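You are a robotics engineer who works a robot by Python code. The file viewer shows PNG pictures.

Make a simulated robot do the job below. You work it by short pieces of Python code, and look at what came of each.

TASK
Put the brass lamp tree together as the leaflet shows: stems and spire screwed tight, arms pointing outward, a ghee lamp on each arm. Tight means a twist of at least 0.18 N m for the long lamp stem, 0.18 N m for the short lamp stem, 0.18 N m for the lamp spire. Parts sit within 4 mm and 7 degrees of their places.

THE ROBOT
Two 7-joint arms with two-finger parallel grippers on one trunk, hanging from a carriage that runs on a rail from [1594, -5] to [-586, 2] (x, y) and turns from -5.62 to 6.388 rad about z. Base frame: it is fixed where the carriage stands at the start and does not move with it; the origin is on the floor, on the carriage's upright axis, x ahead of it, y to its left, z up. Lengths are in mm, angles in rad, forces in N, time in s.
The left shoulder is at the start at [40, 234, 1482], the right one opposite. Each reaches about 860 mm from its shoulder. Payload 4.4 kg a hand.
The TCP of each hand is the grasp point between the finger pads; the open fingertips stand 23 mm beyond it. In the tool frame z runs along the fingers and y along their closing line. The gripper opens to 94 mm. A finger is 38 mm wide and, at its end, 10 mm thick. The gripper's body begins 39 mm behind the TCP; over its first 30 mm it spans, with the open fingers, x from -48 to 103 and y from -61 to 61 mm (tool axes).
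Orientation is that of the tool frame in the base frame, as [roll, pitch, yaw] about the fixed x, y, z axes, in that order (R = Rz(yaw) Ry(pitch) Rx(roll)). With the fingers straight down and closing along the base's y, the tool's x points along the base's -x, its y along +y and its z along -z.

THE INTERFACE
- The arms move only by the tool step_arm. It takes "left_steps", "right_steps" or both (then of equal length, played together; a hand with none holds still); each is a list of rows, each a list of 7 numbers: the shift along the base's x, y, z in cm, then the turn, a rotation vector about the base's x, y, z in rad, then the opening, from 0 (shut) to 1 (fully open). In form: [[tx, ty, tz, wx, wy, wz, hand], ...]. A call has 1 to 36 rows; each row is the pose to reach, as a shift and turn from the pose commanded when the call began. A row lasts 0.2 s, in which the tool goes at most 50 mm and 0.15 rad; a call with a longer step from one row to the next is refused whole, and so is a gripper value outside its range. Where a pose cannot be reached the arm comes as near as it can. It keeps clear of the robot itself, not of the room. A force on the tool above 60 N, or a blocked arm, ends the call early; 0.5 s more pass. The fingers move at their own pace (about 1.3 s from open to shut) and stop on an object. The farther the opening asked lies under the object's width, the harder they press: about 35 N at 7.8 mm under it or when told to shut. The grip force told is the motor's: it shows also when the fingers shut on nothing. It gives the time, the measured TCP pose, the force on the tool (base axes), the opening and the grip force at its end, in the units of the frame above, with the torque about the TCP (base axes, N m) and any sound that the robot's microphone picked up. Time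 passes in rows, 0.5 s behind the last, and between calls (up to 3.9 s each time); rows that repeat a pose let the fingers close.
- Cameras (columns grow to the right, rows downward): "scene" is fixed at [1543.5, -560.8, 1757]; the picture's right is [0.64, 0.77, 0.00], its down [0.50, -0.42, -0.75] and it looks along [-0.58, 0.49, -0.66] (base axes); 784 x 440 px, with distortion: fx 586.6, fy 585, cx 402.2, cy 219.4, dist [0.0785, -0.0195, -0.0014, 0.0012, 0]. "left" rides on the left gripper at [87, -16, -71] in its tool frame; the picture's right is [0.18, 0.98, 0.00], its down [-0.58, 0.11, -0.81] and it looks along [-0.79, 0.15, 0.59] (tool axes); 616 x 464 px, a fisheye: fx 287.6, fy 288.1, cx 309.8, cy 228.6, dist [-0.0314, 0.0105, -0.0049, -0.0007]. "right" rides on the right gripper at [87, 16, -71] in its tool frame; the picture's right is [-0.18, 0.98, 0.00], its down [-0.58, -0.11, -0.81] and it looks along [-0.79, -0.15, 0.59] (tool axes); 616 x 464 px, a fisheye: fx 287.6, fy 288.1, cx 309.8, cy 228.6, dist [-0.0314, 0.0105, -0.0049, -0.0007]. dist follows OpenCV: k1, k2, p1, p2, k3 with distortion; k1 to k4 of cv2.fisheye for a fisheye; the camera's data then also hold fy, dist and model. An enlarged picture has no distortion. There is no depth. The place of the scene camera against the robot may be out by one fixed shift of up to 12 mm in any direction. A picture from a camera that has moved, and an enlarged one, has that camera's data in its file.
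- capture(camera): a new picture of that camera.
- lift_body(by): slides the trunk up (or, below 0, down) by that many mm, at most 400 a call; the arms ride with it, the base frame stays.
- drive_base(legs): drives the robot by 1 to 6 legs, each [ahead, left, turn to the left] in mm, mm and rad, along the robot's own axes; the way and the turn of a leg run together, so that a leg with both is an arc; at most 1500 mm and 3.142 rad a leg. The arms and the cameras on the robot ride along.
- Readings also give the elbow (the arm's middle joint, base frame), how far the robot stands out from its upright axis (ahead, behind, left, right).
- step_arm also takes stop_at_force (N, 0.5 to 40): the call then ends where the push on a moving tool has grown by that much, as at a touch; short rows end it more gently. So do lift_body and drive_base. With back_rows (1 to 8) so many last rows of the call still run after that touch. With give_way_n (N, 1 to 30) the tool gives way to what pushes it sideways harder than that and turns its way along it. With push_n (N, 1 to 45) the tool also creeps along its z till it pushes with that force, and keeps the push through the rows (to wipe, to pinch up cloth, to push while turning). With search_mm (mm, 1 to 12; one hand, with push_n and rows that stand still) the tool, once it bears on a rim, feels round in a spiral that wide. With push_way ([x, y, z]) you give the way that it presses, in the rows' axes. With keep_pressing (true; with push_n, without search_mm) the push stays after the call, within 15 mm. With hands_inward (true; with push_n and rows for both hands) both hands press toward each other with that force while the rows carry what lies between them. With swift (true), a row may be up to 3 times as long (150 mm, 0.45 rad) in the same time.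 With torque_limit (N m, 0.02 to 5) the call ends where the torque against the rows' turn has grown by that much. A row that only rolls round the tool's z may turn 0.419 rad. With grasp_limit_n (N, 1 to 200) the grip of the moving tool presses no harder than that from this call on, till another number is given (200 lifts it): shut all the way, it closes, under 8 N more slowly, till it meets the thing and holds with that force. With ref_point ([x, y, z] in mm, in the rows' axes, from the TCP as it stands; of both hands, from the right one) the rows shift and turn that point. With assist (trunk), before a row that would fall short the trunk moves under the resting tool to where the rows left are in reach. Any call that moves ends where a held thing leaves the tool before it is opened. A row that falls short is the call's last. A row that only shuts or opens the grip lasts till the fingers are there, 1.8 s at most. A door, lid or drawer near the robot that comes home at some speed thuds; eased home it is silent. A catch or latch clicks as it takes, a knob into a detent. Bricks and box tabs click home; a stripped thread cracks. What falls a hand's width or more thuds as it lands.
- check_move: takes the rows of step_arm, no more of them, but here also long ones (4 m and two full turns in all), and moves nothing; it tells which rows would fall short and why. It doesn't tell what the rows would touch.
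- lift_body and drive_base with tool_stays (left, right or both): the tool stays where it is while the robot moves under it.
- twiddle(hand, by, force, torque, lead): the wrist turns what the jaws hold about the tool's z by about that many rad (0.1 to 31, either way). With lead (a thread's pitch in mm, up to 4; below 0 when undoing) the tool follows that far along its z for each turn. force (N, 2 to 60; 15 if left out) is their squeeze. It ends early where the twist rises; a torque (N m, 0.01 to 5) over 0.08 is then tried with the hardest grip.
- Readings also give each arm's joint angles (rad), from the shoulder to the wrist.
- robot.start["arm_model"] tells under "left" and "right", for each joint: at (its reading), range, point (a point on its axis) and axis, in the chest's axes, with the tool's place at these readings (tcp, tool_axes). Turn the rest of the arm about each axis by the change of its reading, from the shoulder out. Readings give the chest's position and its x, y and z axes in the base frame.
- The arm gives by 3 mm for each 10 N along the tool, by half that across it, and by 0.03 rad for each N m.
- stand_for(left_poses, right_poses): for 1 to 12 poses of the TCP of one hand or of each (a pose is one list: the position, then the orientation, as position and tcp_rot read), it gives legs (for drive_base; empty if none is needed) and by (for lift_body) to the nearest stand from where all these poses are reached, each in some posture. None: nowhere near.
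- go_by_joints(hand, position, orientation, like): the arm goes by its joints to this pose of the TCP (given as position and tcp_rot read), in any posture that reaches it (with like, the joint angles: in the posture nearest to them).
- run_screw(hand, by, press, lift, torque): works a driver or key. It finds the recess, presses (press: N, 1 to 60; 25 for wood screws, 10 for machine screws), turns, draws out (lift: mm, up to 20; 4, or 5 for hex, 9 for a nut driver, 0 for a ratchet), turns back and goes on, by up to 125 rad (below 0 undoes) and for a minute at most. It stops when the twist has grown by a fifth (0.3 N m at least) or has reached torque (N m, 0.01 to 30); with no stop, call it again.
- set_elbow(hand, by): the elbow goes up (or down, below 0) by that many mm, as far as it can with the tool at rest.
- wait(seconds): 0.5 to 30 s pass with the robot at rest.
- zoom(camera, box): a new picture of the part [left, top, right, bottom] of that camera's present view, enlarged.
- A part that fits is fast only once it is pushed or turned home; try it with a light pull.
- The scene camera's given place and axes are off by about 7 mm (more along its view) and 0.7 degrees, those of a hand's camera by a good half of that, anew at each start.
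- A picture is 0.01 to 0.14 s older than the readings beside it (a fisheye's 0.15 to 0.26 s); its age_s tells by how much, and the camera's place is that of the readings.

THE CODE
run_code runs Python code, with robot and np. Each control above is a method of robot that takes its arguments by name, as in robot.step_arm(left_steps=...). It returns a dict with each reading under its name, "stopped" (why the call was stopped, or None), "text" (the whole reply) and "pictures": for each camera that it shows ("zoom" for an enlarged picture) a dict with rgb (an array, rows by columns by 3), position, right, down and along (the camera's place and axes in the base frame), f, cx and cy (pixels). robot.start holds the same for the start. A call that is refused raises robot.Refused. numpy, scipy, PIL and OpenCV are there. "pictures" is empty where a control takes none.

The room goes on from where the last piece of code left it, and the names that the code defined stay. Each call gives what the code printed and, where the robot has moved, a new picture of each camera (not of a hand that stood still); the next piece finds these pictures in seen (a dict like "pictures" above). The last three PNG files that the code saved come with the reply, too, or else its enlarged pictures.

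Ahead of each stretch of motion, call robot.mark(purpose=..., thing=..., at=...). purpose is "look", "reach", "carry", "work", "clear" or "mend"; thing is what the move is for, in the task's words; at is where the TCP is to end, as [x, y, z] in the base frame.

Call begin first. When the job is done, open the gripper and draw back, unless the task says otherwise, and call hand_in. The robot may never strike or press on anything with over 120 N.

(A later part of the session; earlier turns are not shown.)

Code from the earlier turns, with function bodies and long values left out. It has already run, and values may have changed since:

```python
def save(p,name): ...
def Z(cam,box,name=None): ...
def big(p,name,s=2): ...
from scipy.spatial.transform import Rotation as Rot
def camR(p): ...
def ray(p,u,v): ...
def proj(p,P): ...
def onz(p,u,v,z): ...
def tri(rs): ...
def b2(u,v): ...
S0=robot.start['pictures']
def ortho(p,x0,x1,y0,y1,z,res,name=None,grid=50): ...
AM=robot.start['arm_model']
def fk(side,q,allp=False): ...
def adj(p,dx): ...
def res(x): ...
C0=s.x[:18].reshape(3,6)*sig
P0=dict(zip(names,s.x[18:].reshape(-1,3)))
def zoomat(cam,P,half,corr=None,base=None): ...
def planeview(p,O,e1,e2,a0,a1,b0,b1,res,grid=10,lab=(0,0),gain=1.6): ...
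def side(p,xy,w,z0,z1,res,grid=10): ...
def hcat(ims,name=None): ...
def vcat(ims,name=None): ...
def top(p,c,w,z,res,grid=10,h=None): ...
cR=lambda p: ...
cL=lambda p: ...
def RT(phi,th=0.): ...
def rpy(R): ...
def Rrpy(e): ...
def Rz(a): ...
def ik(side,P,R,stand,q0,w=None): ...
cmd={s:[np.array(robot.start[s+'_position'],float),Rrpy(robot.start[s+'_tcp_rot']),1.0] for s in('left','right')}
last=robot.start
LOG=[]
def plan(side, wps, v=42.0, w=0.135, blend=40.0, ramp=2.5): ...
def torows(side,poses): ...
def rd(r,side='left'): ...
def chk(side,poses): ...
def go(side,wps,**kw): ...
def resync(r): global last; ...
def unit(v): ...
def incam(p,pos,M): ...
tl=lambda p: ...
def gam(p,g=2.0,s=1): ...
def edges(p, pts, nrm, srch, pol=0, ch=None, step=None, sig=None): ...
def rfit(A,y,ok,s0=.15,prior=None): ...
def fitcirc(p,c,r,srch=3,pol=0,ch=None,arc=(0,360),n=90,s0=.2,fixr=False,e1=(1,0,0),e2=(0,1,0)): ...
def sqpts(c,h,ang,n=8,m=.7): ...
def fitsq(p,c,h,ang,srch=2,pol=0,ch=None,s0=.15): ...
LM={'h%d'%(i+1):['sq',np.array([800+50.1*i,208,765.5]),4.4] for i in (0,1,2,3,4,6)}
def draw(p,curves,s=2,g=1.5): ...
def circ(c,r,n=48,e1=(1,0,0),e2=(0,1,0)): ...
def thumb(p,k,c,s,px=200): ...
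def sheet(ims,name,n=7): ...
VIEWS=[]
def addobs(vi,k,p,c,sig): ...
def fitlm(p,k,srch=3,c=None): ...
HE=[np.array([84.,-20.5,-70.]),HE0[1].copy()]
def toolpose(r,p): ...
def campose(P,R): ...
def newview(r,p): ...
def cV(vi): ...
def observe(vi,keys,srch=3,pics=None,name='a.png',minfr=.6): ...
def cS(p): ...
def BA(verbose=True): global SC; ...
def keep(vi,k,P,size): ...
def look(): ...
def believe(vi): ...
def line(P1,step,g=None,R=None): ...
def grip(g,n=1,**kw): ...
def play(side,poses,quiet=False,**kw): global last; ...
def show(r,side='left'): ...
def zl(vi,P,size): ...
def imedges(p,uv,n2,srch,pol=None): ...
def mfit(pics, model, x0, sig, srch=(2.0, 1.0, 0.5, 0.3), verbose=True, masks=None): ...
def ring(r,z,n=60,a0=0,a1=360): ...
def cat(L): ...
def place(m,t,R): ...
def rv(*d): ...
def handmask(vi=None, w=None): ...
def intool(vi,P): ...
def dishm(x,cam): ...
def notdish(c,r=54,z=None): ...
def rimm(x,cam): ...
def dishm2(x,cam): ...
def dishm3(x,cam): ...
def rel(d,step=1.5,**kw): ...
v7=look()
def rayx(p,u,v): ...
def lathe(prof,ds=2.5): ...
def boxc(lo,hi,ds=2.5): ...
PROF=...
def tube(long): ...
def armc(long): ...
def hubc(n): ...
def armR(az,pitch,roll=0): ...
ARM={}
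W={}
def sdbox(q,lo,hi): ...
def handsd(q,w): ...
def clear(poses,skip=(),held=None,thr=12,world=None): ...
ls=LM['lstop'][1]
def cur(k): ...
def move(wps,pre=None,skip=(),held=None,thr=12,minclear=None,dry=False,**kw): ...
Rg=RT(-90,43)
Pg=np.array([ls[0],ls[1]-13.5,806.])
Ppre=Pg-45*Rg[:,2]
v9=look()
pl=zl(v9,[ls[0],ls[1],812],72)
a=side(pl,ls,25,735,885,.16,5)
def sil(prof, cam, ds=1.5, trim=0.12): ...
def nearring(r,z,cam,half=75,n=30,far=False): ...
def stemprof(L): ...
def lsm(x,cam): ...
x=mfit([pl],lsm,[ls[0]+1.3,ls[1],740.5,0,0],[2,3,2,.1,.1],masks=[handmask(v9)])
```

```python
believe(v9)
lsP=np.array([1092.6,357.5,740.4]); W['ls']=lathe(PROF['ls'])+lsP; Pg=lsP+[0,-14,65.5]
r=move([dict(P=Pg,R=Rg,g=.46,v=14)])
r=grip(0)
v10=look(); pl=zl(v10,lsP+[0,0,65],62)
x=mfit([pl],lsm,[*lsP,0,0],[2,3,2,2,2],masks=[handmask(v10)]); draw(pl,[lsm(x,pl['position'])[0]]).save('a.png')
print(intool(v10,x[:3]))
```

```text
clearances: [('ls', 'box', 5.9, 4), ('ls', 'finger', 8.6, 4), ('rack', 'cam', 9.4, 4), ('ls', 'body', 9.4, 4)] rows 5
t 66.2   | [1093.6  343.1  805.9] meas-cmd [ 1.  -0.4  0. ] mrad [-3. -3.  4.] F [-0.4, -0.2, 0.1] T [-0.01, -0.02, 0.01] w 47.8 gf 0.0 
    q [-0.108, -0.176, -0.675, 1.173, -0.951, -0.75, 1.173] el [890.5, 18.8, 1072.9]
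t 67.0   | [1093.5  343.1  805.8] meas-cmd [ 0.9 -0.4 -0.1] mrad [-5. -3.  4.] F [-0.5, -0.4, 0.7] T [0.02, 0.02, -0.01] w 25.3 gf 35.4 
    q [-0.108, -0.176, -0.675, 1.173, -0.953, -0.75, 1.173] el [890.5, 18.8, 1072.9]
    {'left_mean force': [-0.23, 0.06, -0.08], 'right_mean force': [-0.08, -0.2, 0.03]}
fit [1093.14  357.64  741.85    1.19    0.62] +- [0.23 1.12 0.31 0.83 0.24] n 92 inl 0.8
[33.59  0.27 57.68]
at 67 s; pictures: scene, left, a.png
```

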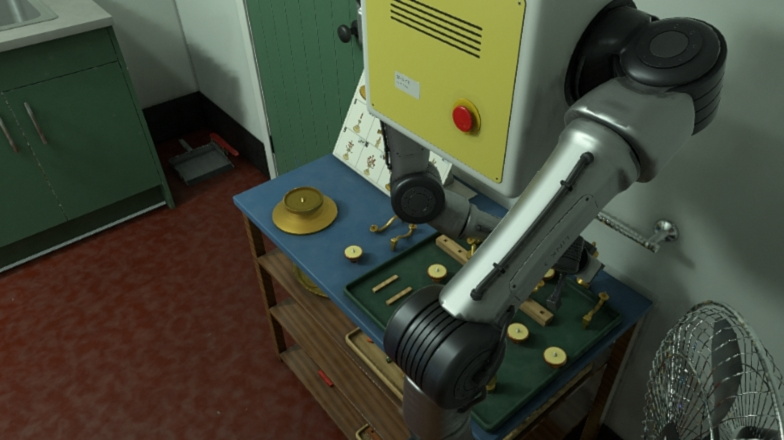

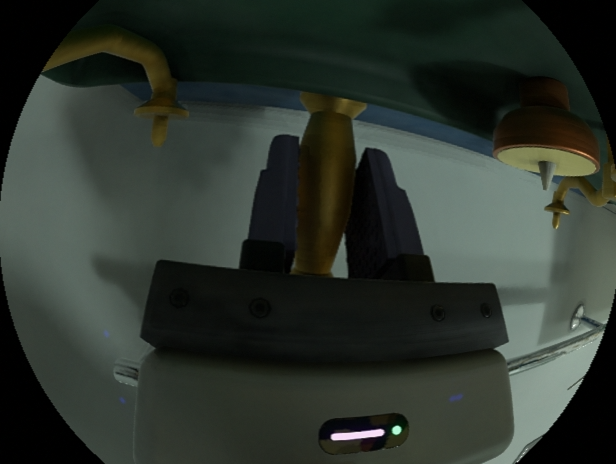

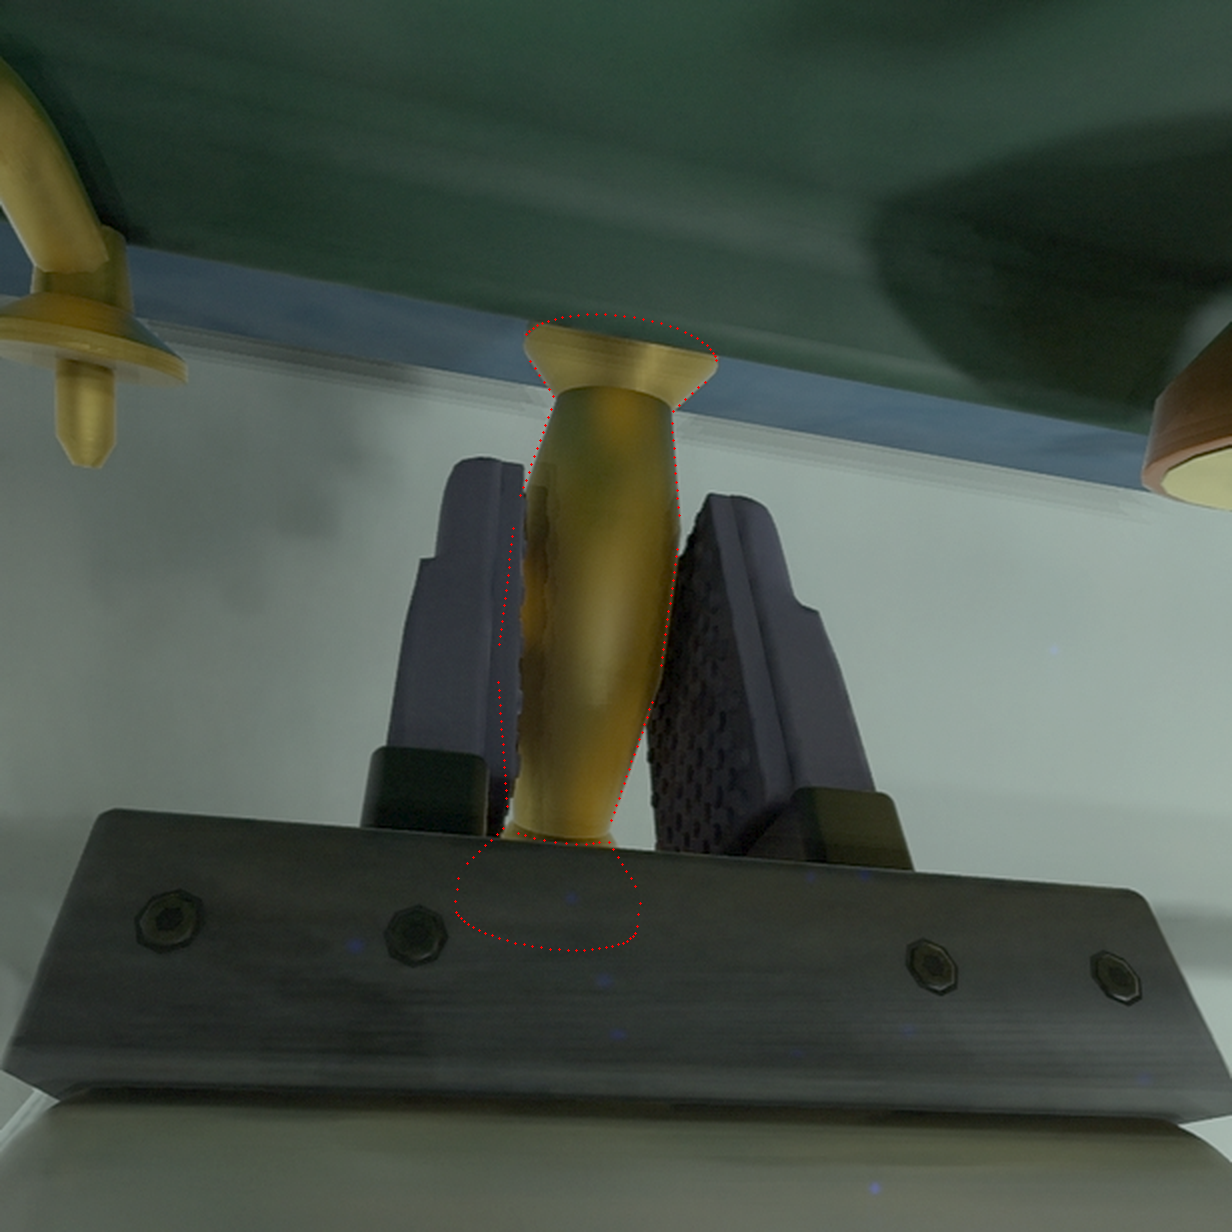

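```python
def az(f): return np.array([np.cos(np.radians(f)),np.sin(np.radians(f)),0])
held=(W['ls']-Pg)@Rg; del W['ls']
spot=np.array([590,-35,740.4]); Rs=RT(-65,43); Ps=spot+14*az(-65)+[0,0,65.5]
robot.mark(purpose='carry',thing='long lamp stem (out from under the rail, to grip it from above)',at=[float(x) for x in Ps])
P=cmd['left'][0]
r=move([dict(P=P+[0,0,30],b=8,v=18),dict(P=P+[-5,-70,70],v=30),dict(P=[1010,70,885],R=RT(-90,43)),dict(P=Ps+[0,0,60],R=Rs,b=35),dict(P=Ps+[0,0,4],v=18)],held=held,blend=60,thr=15)
v11=look(); V=VIEWS[v11]; c=V['P']+V['R']@(Rg.T@(lsP-Pg)); pl=zl(v11,c+[0,0,45],62)
def lsm(x,cam):
    R=rv(x[3],x[4],0); c=R.T@(cam-x[:3]); pr=PROF['ls']
    return place(cat([sil(pr[0:8],c),nearring(15,105,c),nearring(15,16,c),nearring(15,0,c),nearring(8,91,c,60,10),nearring(9,23,c,60,10)]),x[:3],R)
x=mfit([pl],lsm,[*c,0,0],[2,3,2,2,2],masks=[handmask(v11)]); draw(pl,[lsm(x,pl['position'])[0]]).save('a.png'); print(intool(v11,x[:3]),Rg.T@(lsP-Pg))
```

```text
clearances: [('floor', 'held', 3.0, 0), ('trayrim', 'held', 5.6, 0)] rows 24
t 72.2   | [596.  -48.5 810. ] meas-cmd [ 0.08 -0.81  0.1 ] mrad [-4. -5. -3.] F [0.4, 0.4, -3.3] T [-0.04, -0.04, 0.01] w 25.4 gf 35.3 
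    q [-0.862, 0.82, -0.707, 1.461, -1.393, -0.888, 2.662] el [547.2, -157.5, 1242.9]
fit [589.86 -35.91 744.5    0.15   0.48] +- [0.3  0.46 0.25 0.51 0.46] n 143 inl 0.69
[33.56  0.43 58.12] [34.43 -0.   57.45]
at 72 s; pictures: scene, left, a.png
```

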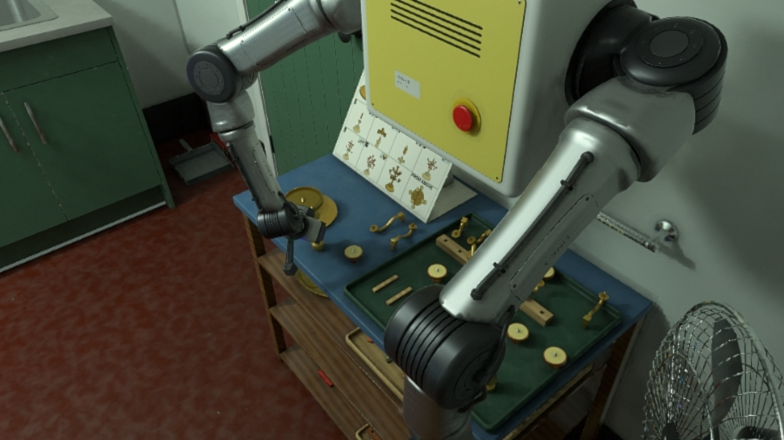

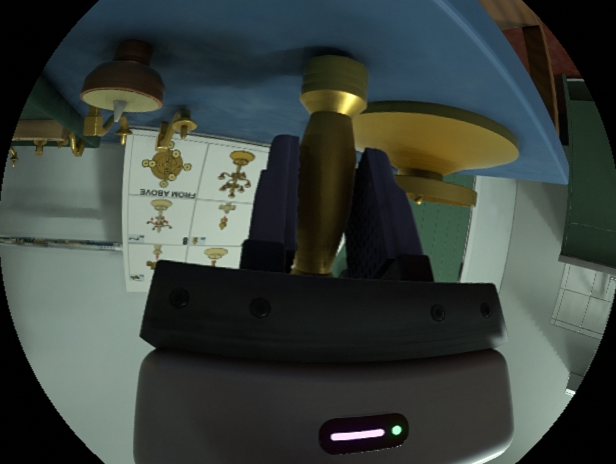

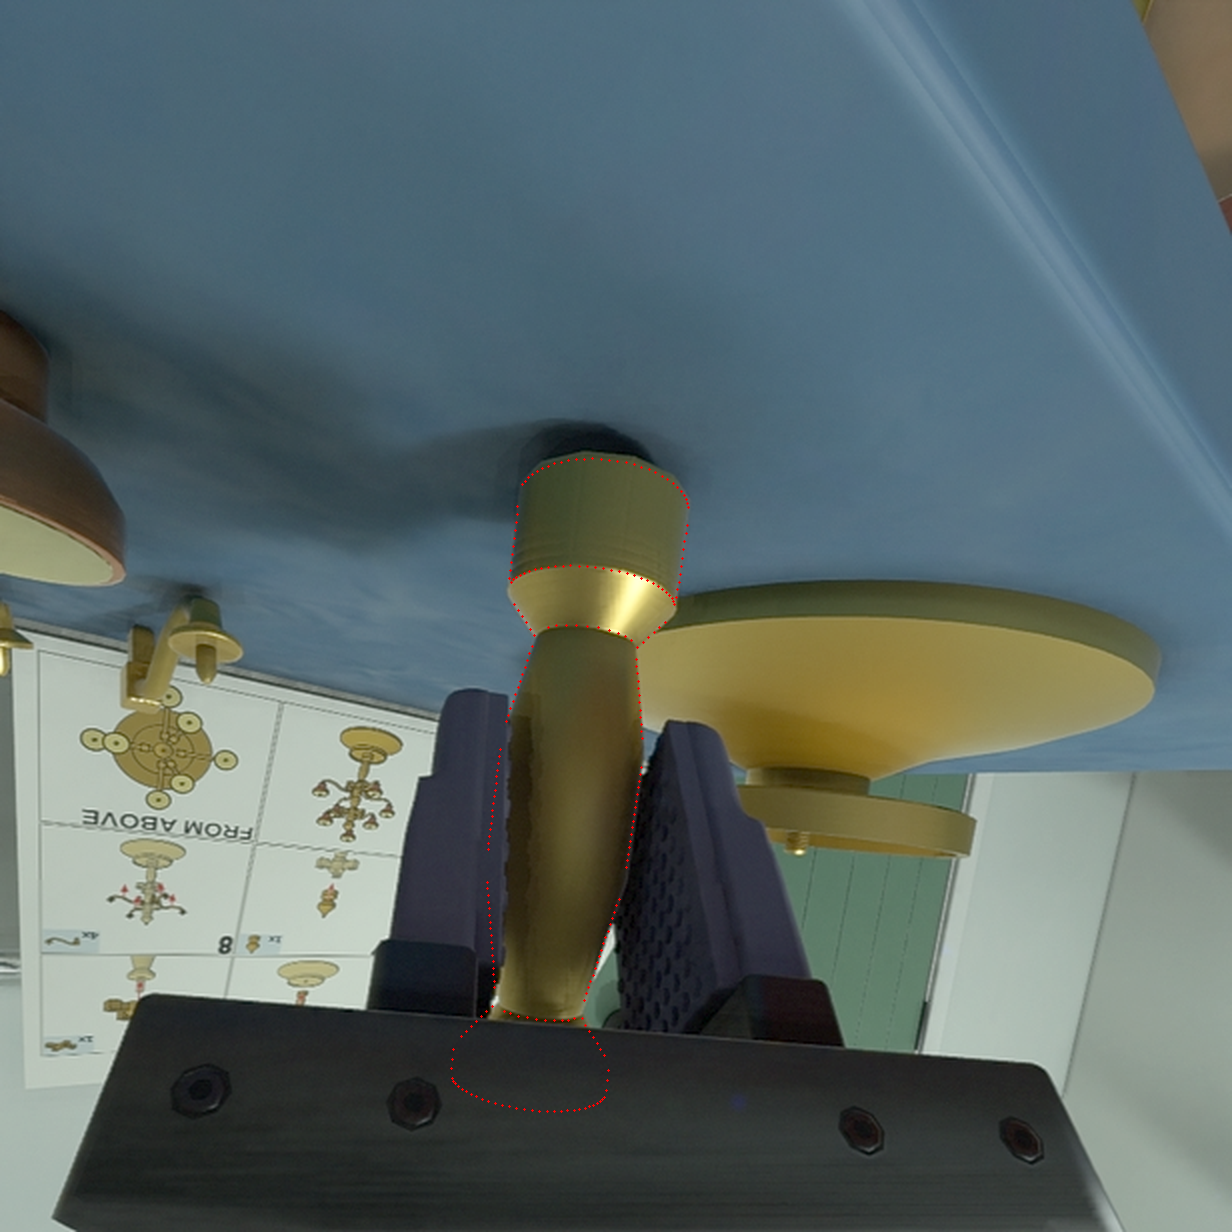

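```python
believe(v11); cmd['left'][1]=VIEWS[v11]['R']
r=rel([0,0,-7],.7,stop_at_force=4)
S=np.array([589.9,-35.9,740.3]); W['ls']=lathe(PROF['ls'])+S
Rv=RT(-55); Pv=S+[0,0,104]
P=cmd['left'][0]
wps=[dict(P=P-14*Rs[:,2]+[0,0,14],R=RT(-65,38),g=.5),dict(P=Pv+6*az(-60)+[0,0,12],R=RT(-60,14)),dict(P=Pv+[0,0,6],R=Rv,v=15)]
ps=move(wps,pre=.5,dry=True,thr=15)
```

```text
t 74.1 STOP: stopped in row 7 (left hand): the force on the tool changed by as much as was asked; the commanded pose now lies on the row's line, as far along as the tool got | [597.4 -48.4 806.4] meas-cmd [1.07 0.92 0.  ] mrad [-2. -2.  0.] F [0.3, 1.1, -4.5] T [-0.04, -0.04, 0.02] w 25.4 gf 34.7 
    q [-0.852, 0.812, -0.709, 1.449, -1.398, -0.883, 2.665] el [550.4, -158.3, 1238.7]
  clearances: [('ls', 'box', 6.3, 0), ('ls', 'finger', 8.2, 4), ('ls', 'body', 10.4, 0)] rows 10
at 74 s; pictures: scene, left
```

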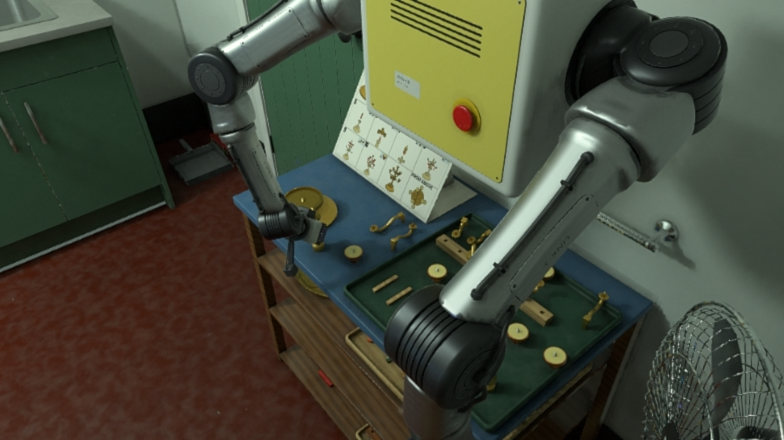

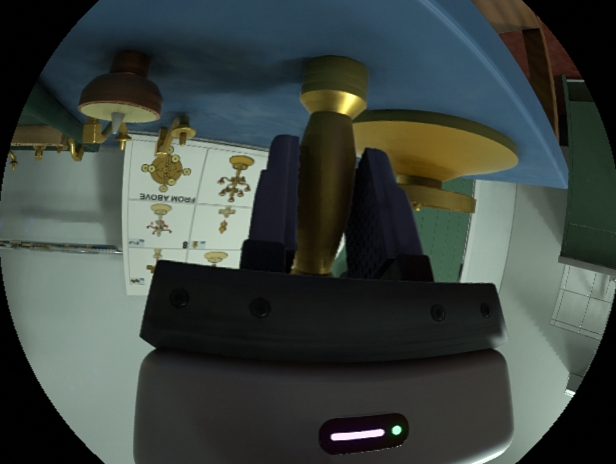

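```python
r=rel([0,0,-1.0],1.0)
robot.mark(purpose='reach',thing='long lamp stem (from above)',at=[float(x) for x in Pv])
r=move(wps,pre=.5,thr=10,w=.11)
v12=look(); pl=zl(v12,S+[0,0,70],50)
def stemtop(L,key):
    def m(x,cam):
        R=rv(x[3],x[4],0); c=R.T@(cam-x[:3]); pr=PROF[key]
        return place(cat([sil(pr[0:6],c),sil(pr[6:8],c),sil(pr[8:10],c),nearring(15,L,c,150,50),nearring(15,16,c),nearring(15,0,c)]),x[:3],R)
    return m
x=mfit([pl],stemtop(105,'ls'),[*S,0,0],[2,2,1,.1,.1],masks=[handmask(v12)]); draw(pl,[stemtop(105,'ls')(x,pl['position'])[0]]).save('a.png'); print(intool(v12,x[:3]),intool(v12,x[:3]+[0,0,105]))
```

```text
t 74.4   | [597.1 -48.7 806.4] meas-cmd [0.77 0.62 1.  ] mrad [ 3. -2. -1.] F [1.4, -0.3, 2.6] T [-0.07, -0.01, -0.04] w 25.4 gf 34.5 
    q [-0.852, 0.812, -0.71, 1.447, -1.403, -0.885, 2.67] el [550.4, -158.3, 1238.7]
  clearances: [('ls', 'box', 6.3, 0), ('ls', 'finger', 8.2, 4), ('ls', 'body', 9.7, 0)] rows 11
t 78.1   | [587.9 -34.9 851. ] meas-cmd [-2.   1.   0.7] mrad [1. 2. 2.] F [-0.6, -1.0, 0.1] T [-0.02, 0.01, -0.01] w 47.2 gf 0.0 
    q [-0.714, 1.237, -0.874, 1.822, -0.094, -0.506, 2.04] el [461.8, -50.0, 1313.7]
fit [589.01 -36.78 740.02  -0.     0.03] +- [0.07 0.07 0.15 0.05 0.05] n 265 inl 0.83
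[  2.13   0.2  111.75] [1.84 0.45 6.75]
at 78 s; pictures: scene, left, a.png
```

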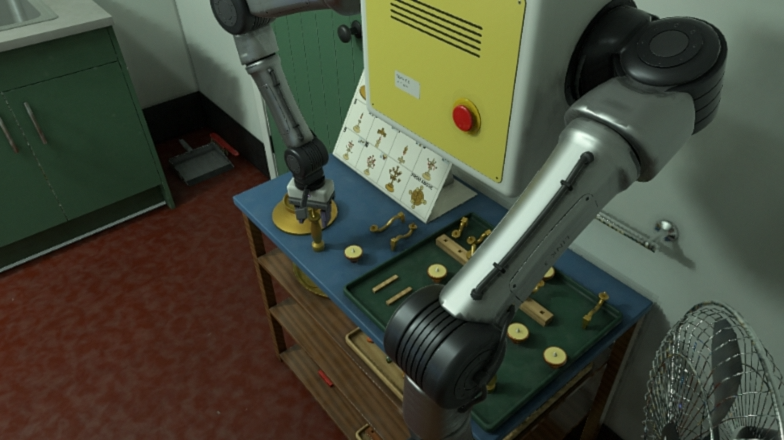

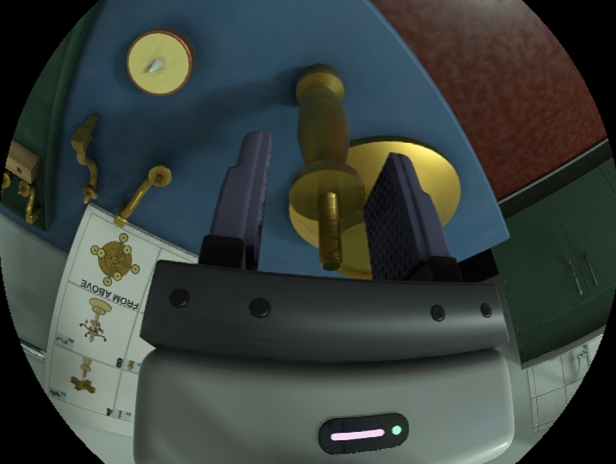

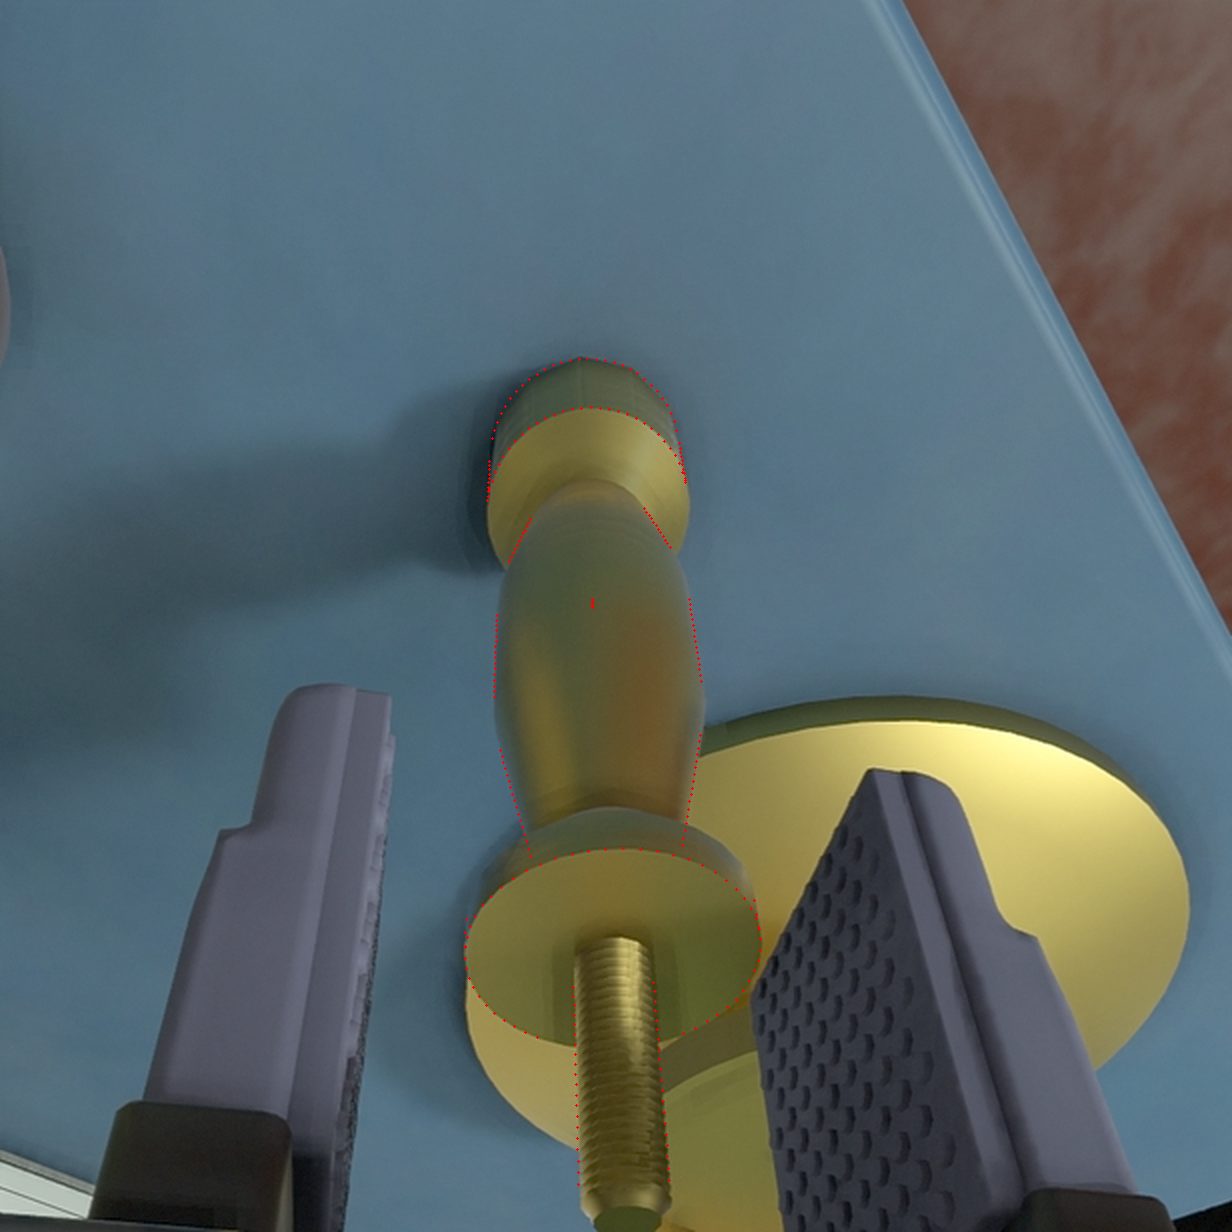

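```python
for k in('L1','L2'): keep(v12,k,np.array(ARM[k][:3])+armR(*ARM[k][3:])@[40,0,10],55)
observe(v12,['lamp1'],2.5,name=None)
def simik(q,poses,stand=(1041,-3,1.5835,1435.5),wt=np.ones(7)):
    X,Y,h,H=stand; Rc=Rz(h); q=np.array(q,float); out=[]; rg=np.array(AM['left']['range'])
    for P,R,g in poses:
        Pl=Rc.T@(P-[X,Y,H]); Rl=Rc.T@R
        for it in range(6):
            p,r,pts,ax=fk('left',q,True); J=np.r_[np.cross(ax,p-pts).T/1000,ax.T*.3]; e=np.r_[(Pl-p)/1000,.3*Rot.from_matrix(Rl@r.T).as_rotvec()]
            Wi=np.diag(1/wt); q=np.clip(q+Wi@J.T@np.linalg.solve(J@Wi@J.T+1e-5*np.eye(6),e),rg[:,0]+.06,rg[:,1]-.06)
        out.append(q.copy())
    return np.array(out)
# compare with the last move
q0=LOG[-2]['left_joint angles']; print(simik(q0,ps)[-1],last['left_joint angles'])
c0=list(cmd['left']); pp=plan('left',[dict(P=[560,-25,915]),dict(P=[460,11,915],R=RT(-55))]); print(simik(last['left_joint angles'],pp)[::3])
V=VIEWS[v12]; pb=zl(v12,LM['brim'][1],90)
def mk(P,p): return handmask(v12)(P,p)&notdish(np.array([460,11,790.]),56)(P,p)&notdish(np.array([589,-37,845.]),18)(P,p)
xb=mfit([pb],rimm,[*LM['brim'][1],85],[3,3,.5,.02],masks=[mk]); addobs(v12,'brim',pb,xb[:3],4e-4); BA()
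pl=cV(v12)(pl); x=mfit([pl],stemtop(105,'ls'),[*S,0,0],[2,2,1,.1,.1],masks=[handmask(v12)]);print(intool(v12,x[:3]),intool(v12,x[:3]+[0,0,105]))
```

```text
lamp1 [-2.38 -1.2   0.  ] 20.18 1.0 0.08 
[-0.72  1.24 -0.88  1.82 -0.1  -0.5   2.04] [-0.714, 1.237, -0.874, 1.822, -0.094, -0.506, 2.04]
[[-0.73  1.26 -0.87  1.84 -0.1  -0.5   2.06]
 [-0.89  1.51 -0.76  1.9  -0.23 -0.37  2.34]
 [-0.88  1.56 -0.74  1.75 -0.25 -0.19  2.41]]
fit [457.14  10.25 748.47  85.  ] +- [0.13 0.06 0.13 0.02] n 107 inl 0.95
scene [ -2.97   0.4  -11.79  -0.69   9.7   -6.23] HE [ 82.87 -21.53 -69.27] +- [0.28 0.18 0.51] rot [-3.53 -3.18  6.48] +- [0.77 0.99 1.16] rms 0.31 worst [(1, 'h7', 0.7), (1, 'lamp1', 0.6), (0, 'lampB', 0.5), (2, 'lamp1', 0.5)]
 view 6 [461.54  10.91 831.31] -reading [-0.96 -0.69  0.91] -cam [ 0.32 -0.32 -0.88] -cmd [ 0.97 -0.27 -0.69] rot [-0.13  0.08  0.  ]
 view 7 [459.26  11.48 828.27] -reading [-0.14 -0.32  0.87] -cam [ 0.44  0.38 -0.96] -cmd [ 1.09 -0.2  -0.73] rot [ 0.01 -0.04  0.  ]
 view 9 [1089.98  310.89  839.04] -reading [ 0.18 -0.71  0.24] -cam [-0.75 -0.24 -0.64] -cmd [-1.82 -0.64  0.13] rot [-0.08 -0.01  0.12]
 view 12 [590.38 -34.03 851.68] -reading [2.48 0.87 0.68] -cam [ 1.59  1.12 -0.87] -cmd [0.48 1.87 1.38] rot [ 0.2  -0.63 -0.24]
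fit [591.31 -35.9  740.33   0.01  -0.01] +- [0.07 0.07 0.15 0.05 0.05] n 265 inl 0.83
[  2.35   0.12 111.34] [2.08 0.31 6.34]
at 78 s; pictures: 180_zoom.png, 181_zoom.png, 182_zoom.png
```

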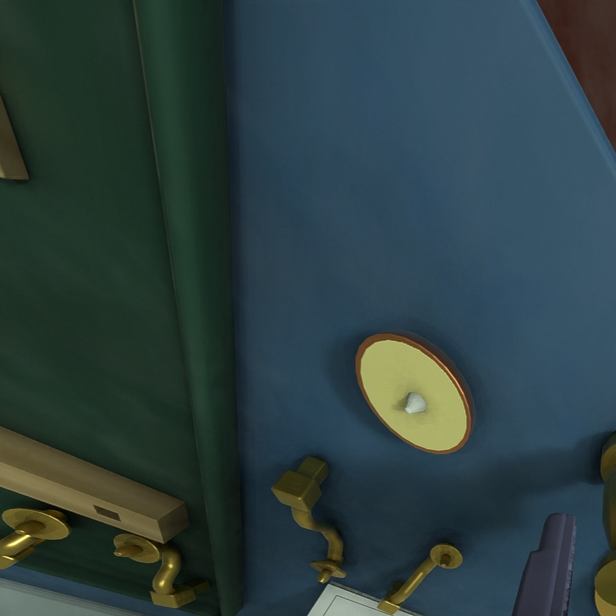

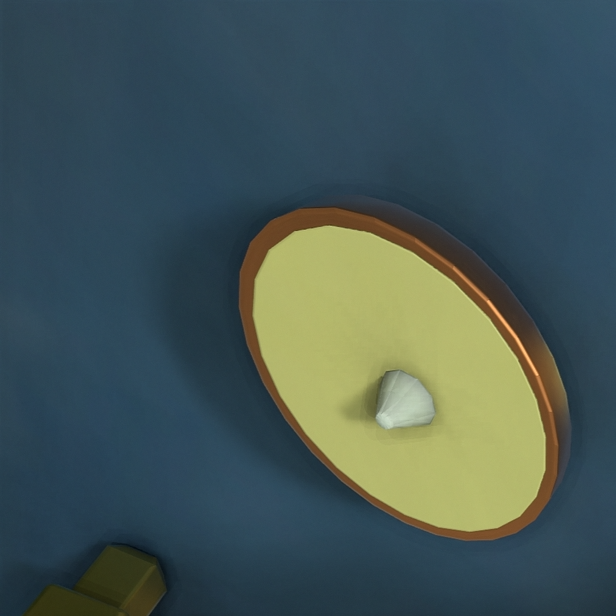

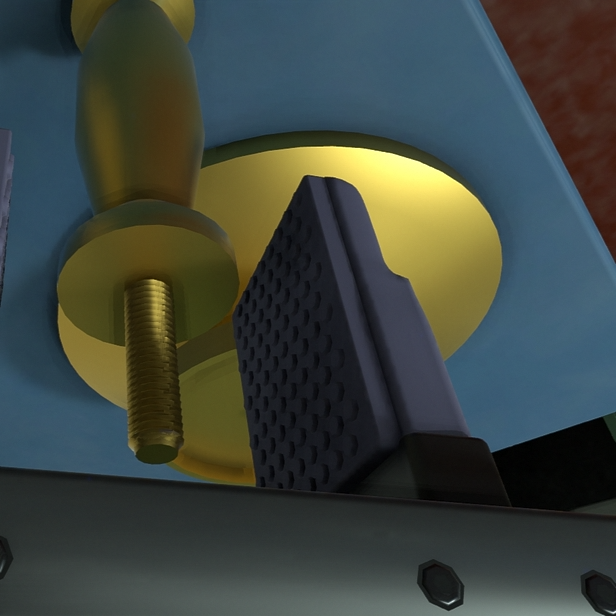

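```python
HE[0]=np.array([82.65,-21.5,-69.05]); HEprior=[HE[0].copy(),np.array([.03,.03,.05])]; BA(0)
STAND=(1041,-3,1.5835,1435.5)
def elbow(q): return Rz(STAND[2])@fk('left',q,True)[2][3]+[STAND[0],STAND[1],STAND[3]]
def simseq(q,seq):
    c0=list(cmd['left'])
    for name,wps in seq:
        pp=plan('left',wps); Q=simik(q,pp,STAND); q=Q[-1]; cmd['left']=list(pp[-1]); p=Rz(STAND[2])@fk('left',q)[0]+[STAND[0],STAND[1],STAND[3]]
        print(name,q,'elbow',elbow(q).round(0),'min|q6|',abs(Q[:,5]).min().round(2),'maxstep',abs(np.diff(Q,axis=0)).max().round(2),'err',np.linalg.norm(p-pp[-1][0]).round(1))
    cmd['left']=c0
seq=[('stud',[dict(P=[560,-25,915]),dict(P=[460,11,905],R=RT(-55))]),('hub4',[dict(P=[460,11,960]),dict(P=[951,3,850],R=RT(-90)),dict(P=[951,3,770])]),('top',[dict(P=[900,3,900]),dict(P=[460,11,960],R=RT(-90))]),
('ss',[dict(P=[913,173,900],R=RT(-110)),dict(P=[913,173,820])]),('top2',[dict(P=[900,160,960]),dict(P=[460,11,1000],R=RT(-55))]),('hub3',[dict(P=[460,11,1050]),dict(P=[1061,3,850],R=RT(-90)),dict(P=[1061,3,770])]),('top3',[dict(P=[900,3,950]),dict(P=[460,11,1050],R=RT(-90))])]
simseq(last['left_joint angles'],seq)
q,e,el=ik('left',[590,-35,851],RT(-55),STAND,[-.9,.5,.1,1.7,.6,-.9,.6]); print(q,el); simseq(q,seq)
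```

```text
stud [-0.82  1.53 -0.77  1.72 -0.11 -0.18  2.25] elbow [ 433.   16. 1393.] min|q6| 0.18 maxstep 0.12 err 0.0
hub4 [-0.45  0.37 -1.01  1.64 -0.22 -1.1   1.13] elbow [ 698. -109. 1106.] min|q6| 0.18 maxstep 0.39 err 0.0
top [-0.81  1.72 -0.92  1.87 -0.69 -0.25  2.33] elbow [ 432.   65. 1443.] min|q6| 0.25 maxstep 0.23 err 0.0
ss [-0.22  0.43 -0.86  1.8   0.1  -1.33  0.55] elbow [ 674.  -23. 1088.] min|q6| 0.27 maxstep 0.37 err 0.0
top2 [-1.09  0.44  0.82  1.97  0.95 -1.3   0.12] elbow [ 628. -250. 1265.] min|q6| 0.93 maxstep 0.66 err 0.1
hub3 [-0.79 -0.34 -0.33  1.46 -0.65 -0.84  0.46] elbow [ 944. -191. 1168.] min|q6| 0.84 maxstep 0.15 err 0.0
top3 [-1.09  0.4   0.96  2.07  0.99 -1.46 -0.51] elbow [ 641. -257. 1264.] min|q6| 0.86 maxstep 0.18 err 0.0
[-1.11  0.52  0.19  1.82  0.58 -0.78  0.55] [ 620.09 -243.25 1263.25]
stud [-1.06  0.6   0.51  1.72  0.94 -0.97  0.21] elbow [ 584. -217. 1266.] min|q6| 0.79 maxstep 0.12 err 0.0
hub4 [-0.83 -0.18 -0.22  1.64 -0.37 -0.87  0.26] elbow [ 882. -216. 1165.] min|q6| 0.87 maxstep 0.14 err 0.0
top [-1.09  0.5   0.7   1.87  0.94 -1.16 -0.46] elbow [ 611. -240. 1268.] min|q6| 0.88 maxstep 0.15 err 0.0
ss [-0.49  0.02 -0.33  1.8  -0.14 -1.32 -0.03] elbow [ 811. -118. 1092.] min|q6| 1.17 maxstep 0.13 err 0.0
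top2 [-0.95  0.33  0.91  1.97  0.86 -1.46 -0.01] elbow [ 665. -237. 1217.] min|q6| 1.34 maxstep 0.14 err 0.0
hub3 [-0.79 -0.34 -0.33  1.46 -0.65 -0.84  0.46] elbow [ 944. -191. 1168.] min|q6| 0.84 maxstep 0.15 err 0.0
top3 [-1.09  0.4   0.96  2.07  0.99 -1.46 -0.51] elbow [ 641. -257. 1264.] min|q6| 0.86 maxstep 0.18 err 0.0
at 78 s; pictures: none, as the robot has not moved
```

```python
def jpath(q0,q1,n=21):
    out=[]
    for t in np.linspace(0,1,n):
        p,r=fk('left',np.array(q0)+(np.array(q1)-q0)*t); out.append((Rz(STAND[2])@p+[STAND[0],STAND[1],STAND[3]],Rz(STAND[2])@r,cmd['left'][2]))
    return out
pl=cV(v12)(pl); x=mfit([pl],stemtop(105,'ls'),[*S,0,0],[2,2,1,.1,.1],masks=[handmask(v12)]); S=x[:3]; believe(v12)
r=move([dict(P=S+[0,0,104],R=RT(-55),v=6,g=.45)],skip=['ls'])
v13=look(); pl=zl(v13,S+[0,0,70],50); x=mfit([pl],stemtop(105,'ls'),[*S,0,0],[2,2,1,.1,.1],masks=[handmask(v13)]); print(intool(v13,x[:3]),intool(v13,x[:3]+[0,0,105]))
B=LM['brim'][1]; print(B)
qa=simik(last['left_joint angles'],plan('left',[dict(P=S+[0,0,185])]),STAND)[-1]
for like in ([-1.0,.55,.55,1.75,.94,-1.0,.2],[-1.05,.8,.2,1.75,.9,-.7,.6]):
    qb,e,el=ik('left',[B[0],B[1],925],RT(-55),STAND,like); jp=jpath(qa,qb,11); print(qb,el)
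    for P,R,g in jp: print('  ',P.round(0),'foot',(P+104*R[:,2]).round(0))
```

```text
fit [591.31 -35.76 740.17   0.01  -0.01] +- [0.07 0.07 0.15 0.05 0.05] n 265 inl 0.84
  clearances: [] rows 2
t 79.0   | [591.7 -35.9 843.4] meas-cmd [ 0.39 -0.14 -0.77] mrad [1. 2. 2.] F [-0.3, -0.3, -0.4] T [0.01, -0.01, 0.01] w 42.2 gf 0.1 
    q [-0.702, 1.215, -0.88, 1.798, -0.089, -0.501, 2.025] el [466.0, -54.9, 1306.3]
fit [591.86 -35.04 738.76   0.02  -0.01] +- [0.07 0.07 0.14 0.05 0.05] n 260 inl 0.88
[ -0.22  -0.3  104.46] [-0.58 -0.15 -0.54]
[459.9   11.09 748.83]
[-1.08  0.57  0.58  1.78  0.94 -1.04  0.19] [ 593.9  -226.45 1267.36]
   [591. -36. 925.] foot [591. -36. 821.]
   [593.  -5. 907.] foot [588.  -0. 803.]
   [589.  22. 895.] foot [580.  29. 791.]
   [581.  44. 887.] foot [567.  51. 784.]
   [568.  59. 883.] foot [552.  66. 781.]
   [552.  68. 883.] foot [535.  72. 781.]
   [534.  70. 886.] foot [518.  71. 783.]
   [515.  65. 892.] foot [501.  63. 789.]
   [496.  53. 900.] foot [486.  50. 796.]
   [477.  35. 911.] foot [472.  32. 807.]
   [460.  11. 925.] foot [460.  11. 821.]
[-1.13  0.64  0.53  1.78  0.97 -0.96  0.26] [ 573.43 -221.03 1287.34]
   [591. -36. 925.] foot [591. -36. 821.]
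   [592.  -9. 908.] foot [588.  -6. 804.]
   [588.  14. 896.] foot [580.  19. 793.]
   [580.  33. 888.] foot [569.  38. 785.]
   [569.  46. 884.] foot [555.  51. 781.]
   [554.  55. 883.] foot [540.  57. 780.]
   [537.  57. 885.] foot [524.  57. 782.]
   [519.  54. 891.] foot [507.  51. 787.]
   [499.  45. 899.] foot [491.  42. 795.]
   [479.  31. 910.] foot [475.  28. 806.]
   [460.  11. 925.] foot [460.  11. 821.]
at 79 s; pictures: scene, left, 186_zoom.png
```

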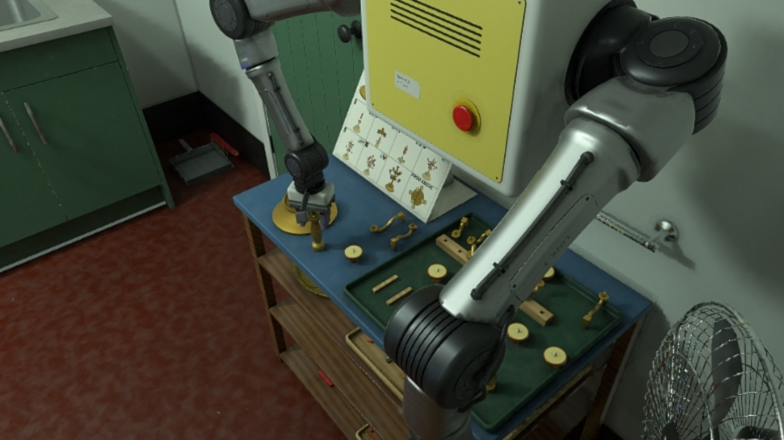

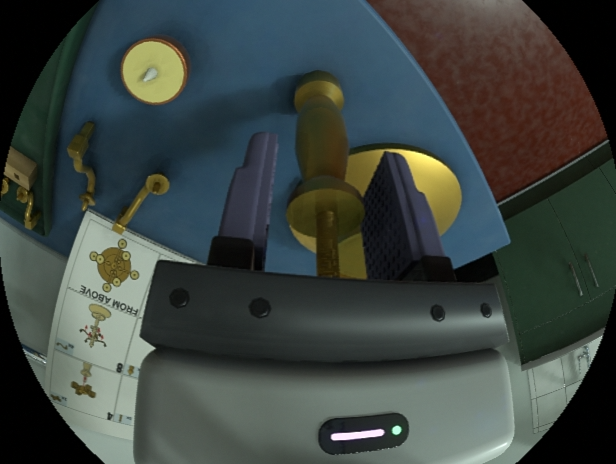

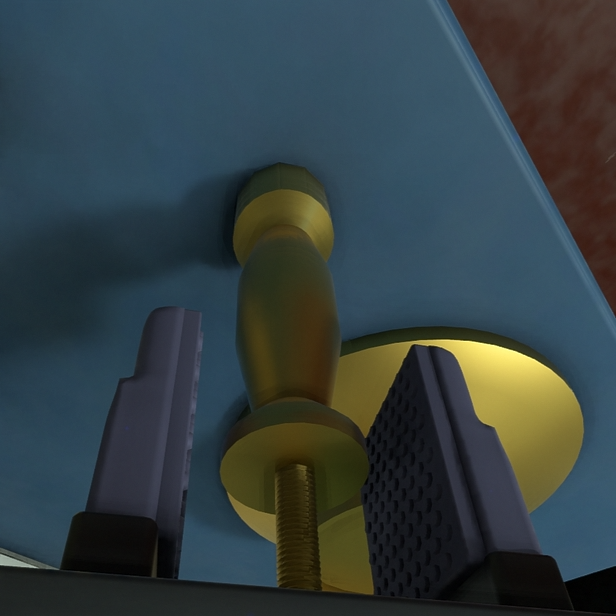

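```python
P,R,g=cmd['left']; Pn=P+R@[-.45,-.2,0]
r=play('left',[(Pn,R,g),(Pn,R,0.)])
del W['ls']
robot.mark(purpose='carry',thing='long lamp stem',at=[460,11,903])
r=move([dict(P=Pn+[0,0,116],v=35)],quiet=True)
def byjoints(P,R,like,held=None,skip=(),thr=15):
    qb,e,el=ik('left',P,R,STAND,like); jp=jpath(last['left_joint angles'],qb); clear(jp,skip,held,thr)
    r=robot.go_by_joints(hand='left',position=[float(x) for x in P],orientation=[float(x) for x in rpy(R)],like=[float(x) for x in qb])
    globals()['last']=r; LOG.append(r); cmd['left']=[np.array(P,float),R,cmd['left'][2]]; show(r); return r
heldls=(lathe(PROF['ls'])-[0,0,104.5])*[1,1,-1]
r=byjoints([B[0],B[1],950],RT(-55),[-1.0,.55,.6,1.8,.94,-1.1,.2],held=heldls)
r=move([dict(P=[B[0],B[1],909],v=20)],held=heldls)
v14=look()
```

```text
t 80.3   | [591.5 -35.5 843.4] meas-cmd [ 0.28 -0.22 -0.77] mrad [1. 2. 2.] F [1.0, -0.2, 0.7] T [-0.01, 0.03, 0.0] w 28.6 gf 35.2 
    q [-0.702, 1.216, -0.88, 1.798, -0.087, -0.501, 2.023] el [463.2, -53.3, 1307.8]
  clearances: [] rows 6
  clearances: [] rows 21
t 85.7   | [459.5  10.4 949.1] meas-cmd [-0.4  -0.69 -0.9 ] mrad [-3. -1.  2.] F [-0.5, -0.2, -5.2] T [0.01, -0.02, 0.0] w 28.6 gf 35.4 
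    q [-1.037, 0.466, 0.703, 1.841, 0.904, -1.197, 0.112] el [622.5, -238.1, 1250.1]
  clearances: [] rows 4
t 86.8   | [459.5  12.1 908.3] meas-cmd [-0.4   1.01 -0.7 ] mrad [-2. -1.  2.] F [-0.3, 0.5, -4.0] T [0.06, -0.02, 0.01] w 28.6 gf 35.1 
    q [-0.92, 0.415, 0.672, 1.723, 0.836, -1.183, 0.028] el [639.5, -219.0, 1216.7]
at 87 s; pictures: scene, left
```

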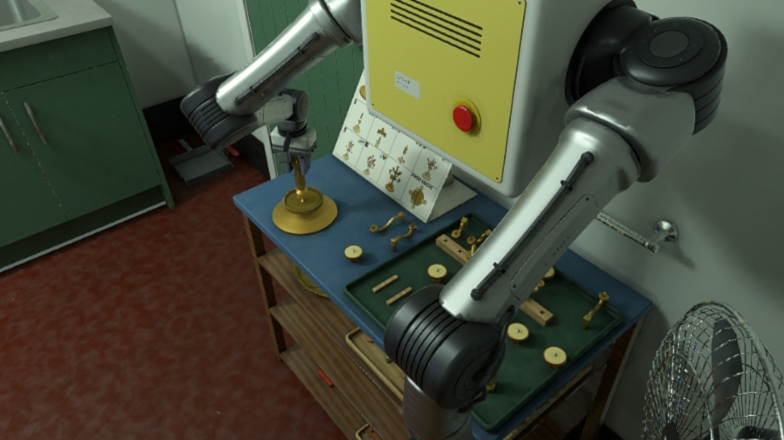

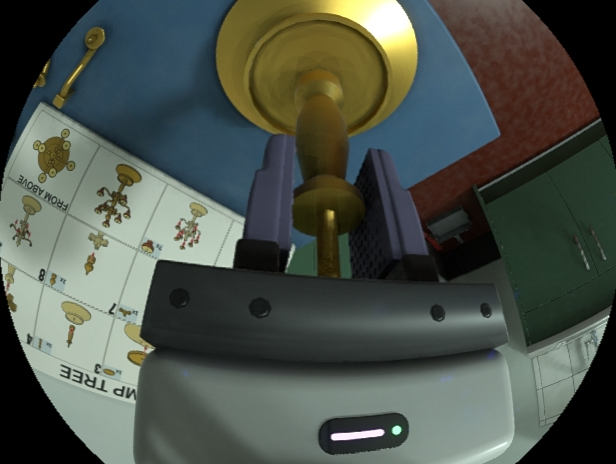

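```python
def notstem(c,r=17):
    # False where the sight line passes within r of the upright axis through c, above c
    def f(P,p):
        o=p['position']; d=(P-o); t=np.clip(((c[:2]-o[:2])@d[:,:2].T)/(d[:,:2]**2).sum(1),0,1); q=o+d*t[:,None]
        return ~((np.linalg.norm(q[:,:2]-c[:2],axis=1)<r)&(q[:,2]>c[2]-20)&(t<1))
    return f
def both(*fs): return lambda P,p: np.all([f(P,p) for f in fs],0)
def basem(x,cam): return place(ring(85,0,200),x[:3],np.eye(3))
def dishtop(x,cam): return place(ring(52,0,160),x[:3],np.eye(3))
def stemfull(L,key):
    def m(x,cam):
        R=rv(x[3],x[4],0); c=R.T@(cam-x[:3]); pr=PROF[key]
        return place(cat([sil(pr[0:2],c),sil(pr[2:5],c),sil(pr[6:8],c),sil(pr[8:10],c),nearring(15,L,c,150,50),nearring(15,16,c,100,40),nearring(14.85,0,c,80,40)]),x[:3],R)
    return m
def meas_ls(vi):
    V=VIEWS[vi]; c=V['P']+V['R']@[-.2,0,104.5]; pl=zl(vi,c+[0,0,55],62); pb=zl(vi,LM['brim'][1],88)
    x=mfit([pl],stemfull(105,'ls'),[*c,0,0],[2,2,.5,1.5,1.5],masks=[handmask(vi)])
    xb=mfit([pb],basem,LM['brim'][1],[3,3,2],masks=[both(handmask(vi),notstem(c,19),notdish(np.array([460,11,790.]),55))])
    xd=mfit([pb],dishtop,xb+[0,0,45],[2,2,2],masks=[both(handmask(vi),notstem(c,19))])
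    print('foot in tool',intool(vi,x[:3]),'top',intool(vi,x[:3]+rv(x[3],x[4],0)[:,2]*105),'foot-base',x[:3]-xb,'dish-base',xd-xb)
    hcat([draw(pl,[stemfull(105,'ls')(x,pl['position'])[0]],1),draw(pb,[basem(xb,0)[0],dishtop(xd,0)[0]],1)],'a.png')
    return x,xb,pb
x,xb,pb=meas_ls(v14)
ps=zoomat('scene',[460,10,810],36,cS)
xbs=mfit([ps],rimm,[*LM['brim'][1],85],[3,3,.01,.01],masks=[both(notdish(np.array([460,11,790.]),58),notstem(np.array([460,11,790.]),20))])
def stemlow(x,cam):
    R=rv(x[3],x[4],0); c=R.T@(cam-x[:3]); pr=PROF['ls']
    return place(cat([sil(pr[0:2],c),sil(pr[2:6],c),nearring(15,16,c,100,40),nearring(14.85,0,c,80,40)]),x[:3],R)
xs=mfit([ps],stemlow,[*(x[:3]-xb+xbs[:3]),x[3],x[4]],[1,1,.05,.5,.5]); print('scene foot-base',xs[:3]-xbs[:3]); draw(ps,[stemlow(xs,ps['position'])[0],rimm(xbs,0)[0]]).save('b.png')
```

```text
fit [460.44  11.4  804.42  -0.17  -0.29] +- [0.1  0.09 0.24 0.08 0.1 ] n 208 inl 0.88
fit [458.68  11.99 746.69] +- [0.05 0.05 0.11] n 136 inl 1.0
fit [458.54  12.62 792.42] +- [0.05 0.05 0.17] n 121 inl 0.92
foot in tool [  0.27  -0.29 104.63] top [-0.19  0.05 -0.37] foot-base [ 1.76 -0.59 57.74] dish-base [-0.13  0.62 45.73]
fit [459.69  11.29 748.83  85.  ] +- [0.11 0.09 0.01 0.01] n 110 inl 1.0
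fit [461.81  10.08 806.57  -0.45  -0.05] +- [0.23 0.16 0.05 0.24 0.35] n 189 inl 0.74
scene foot-base [ 2.12 -1.21 57.74]
at 87 s; pictures: a.png, b.png
```

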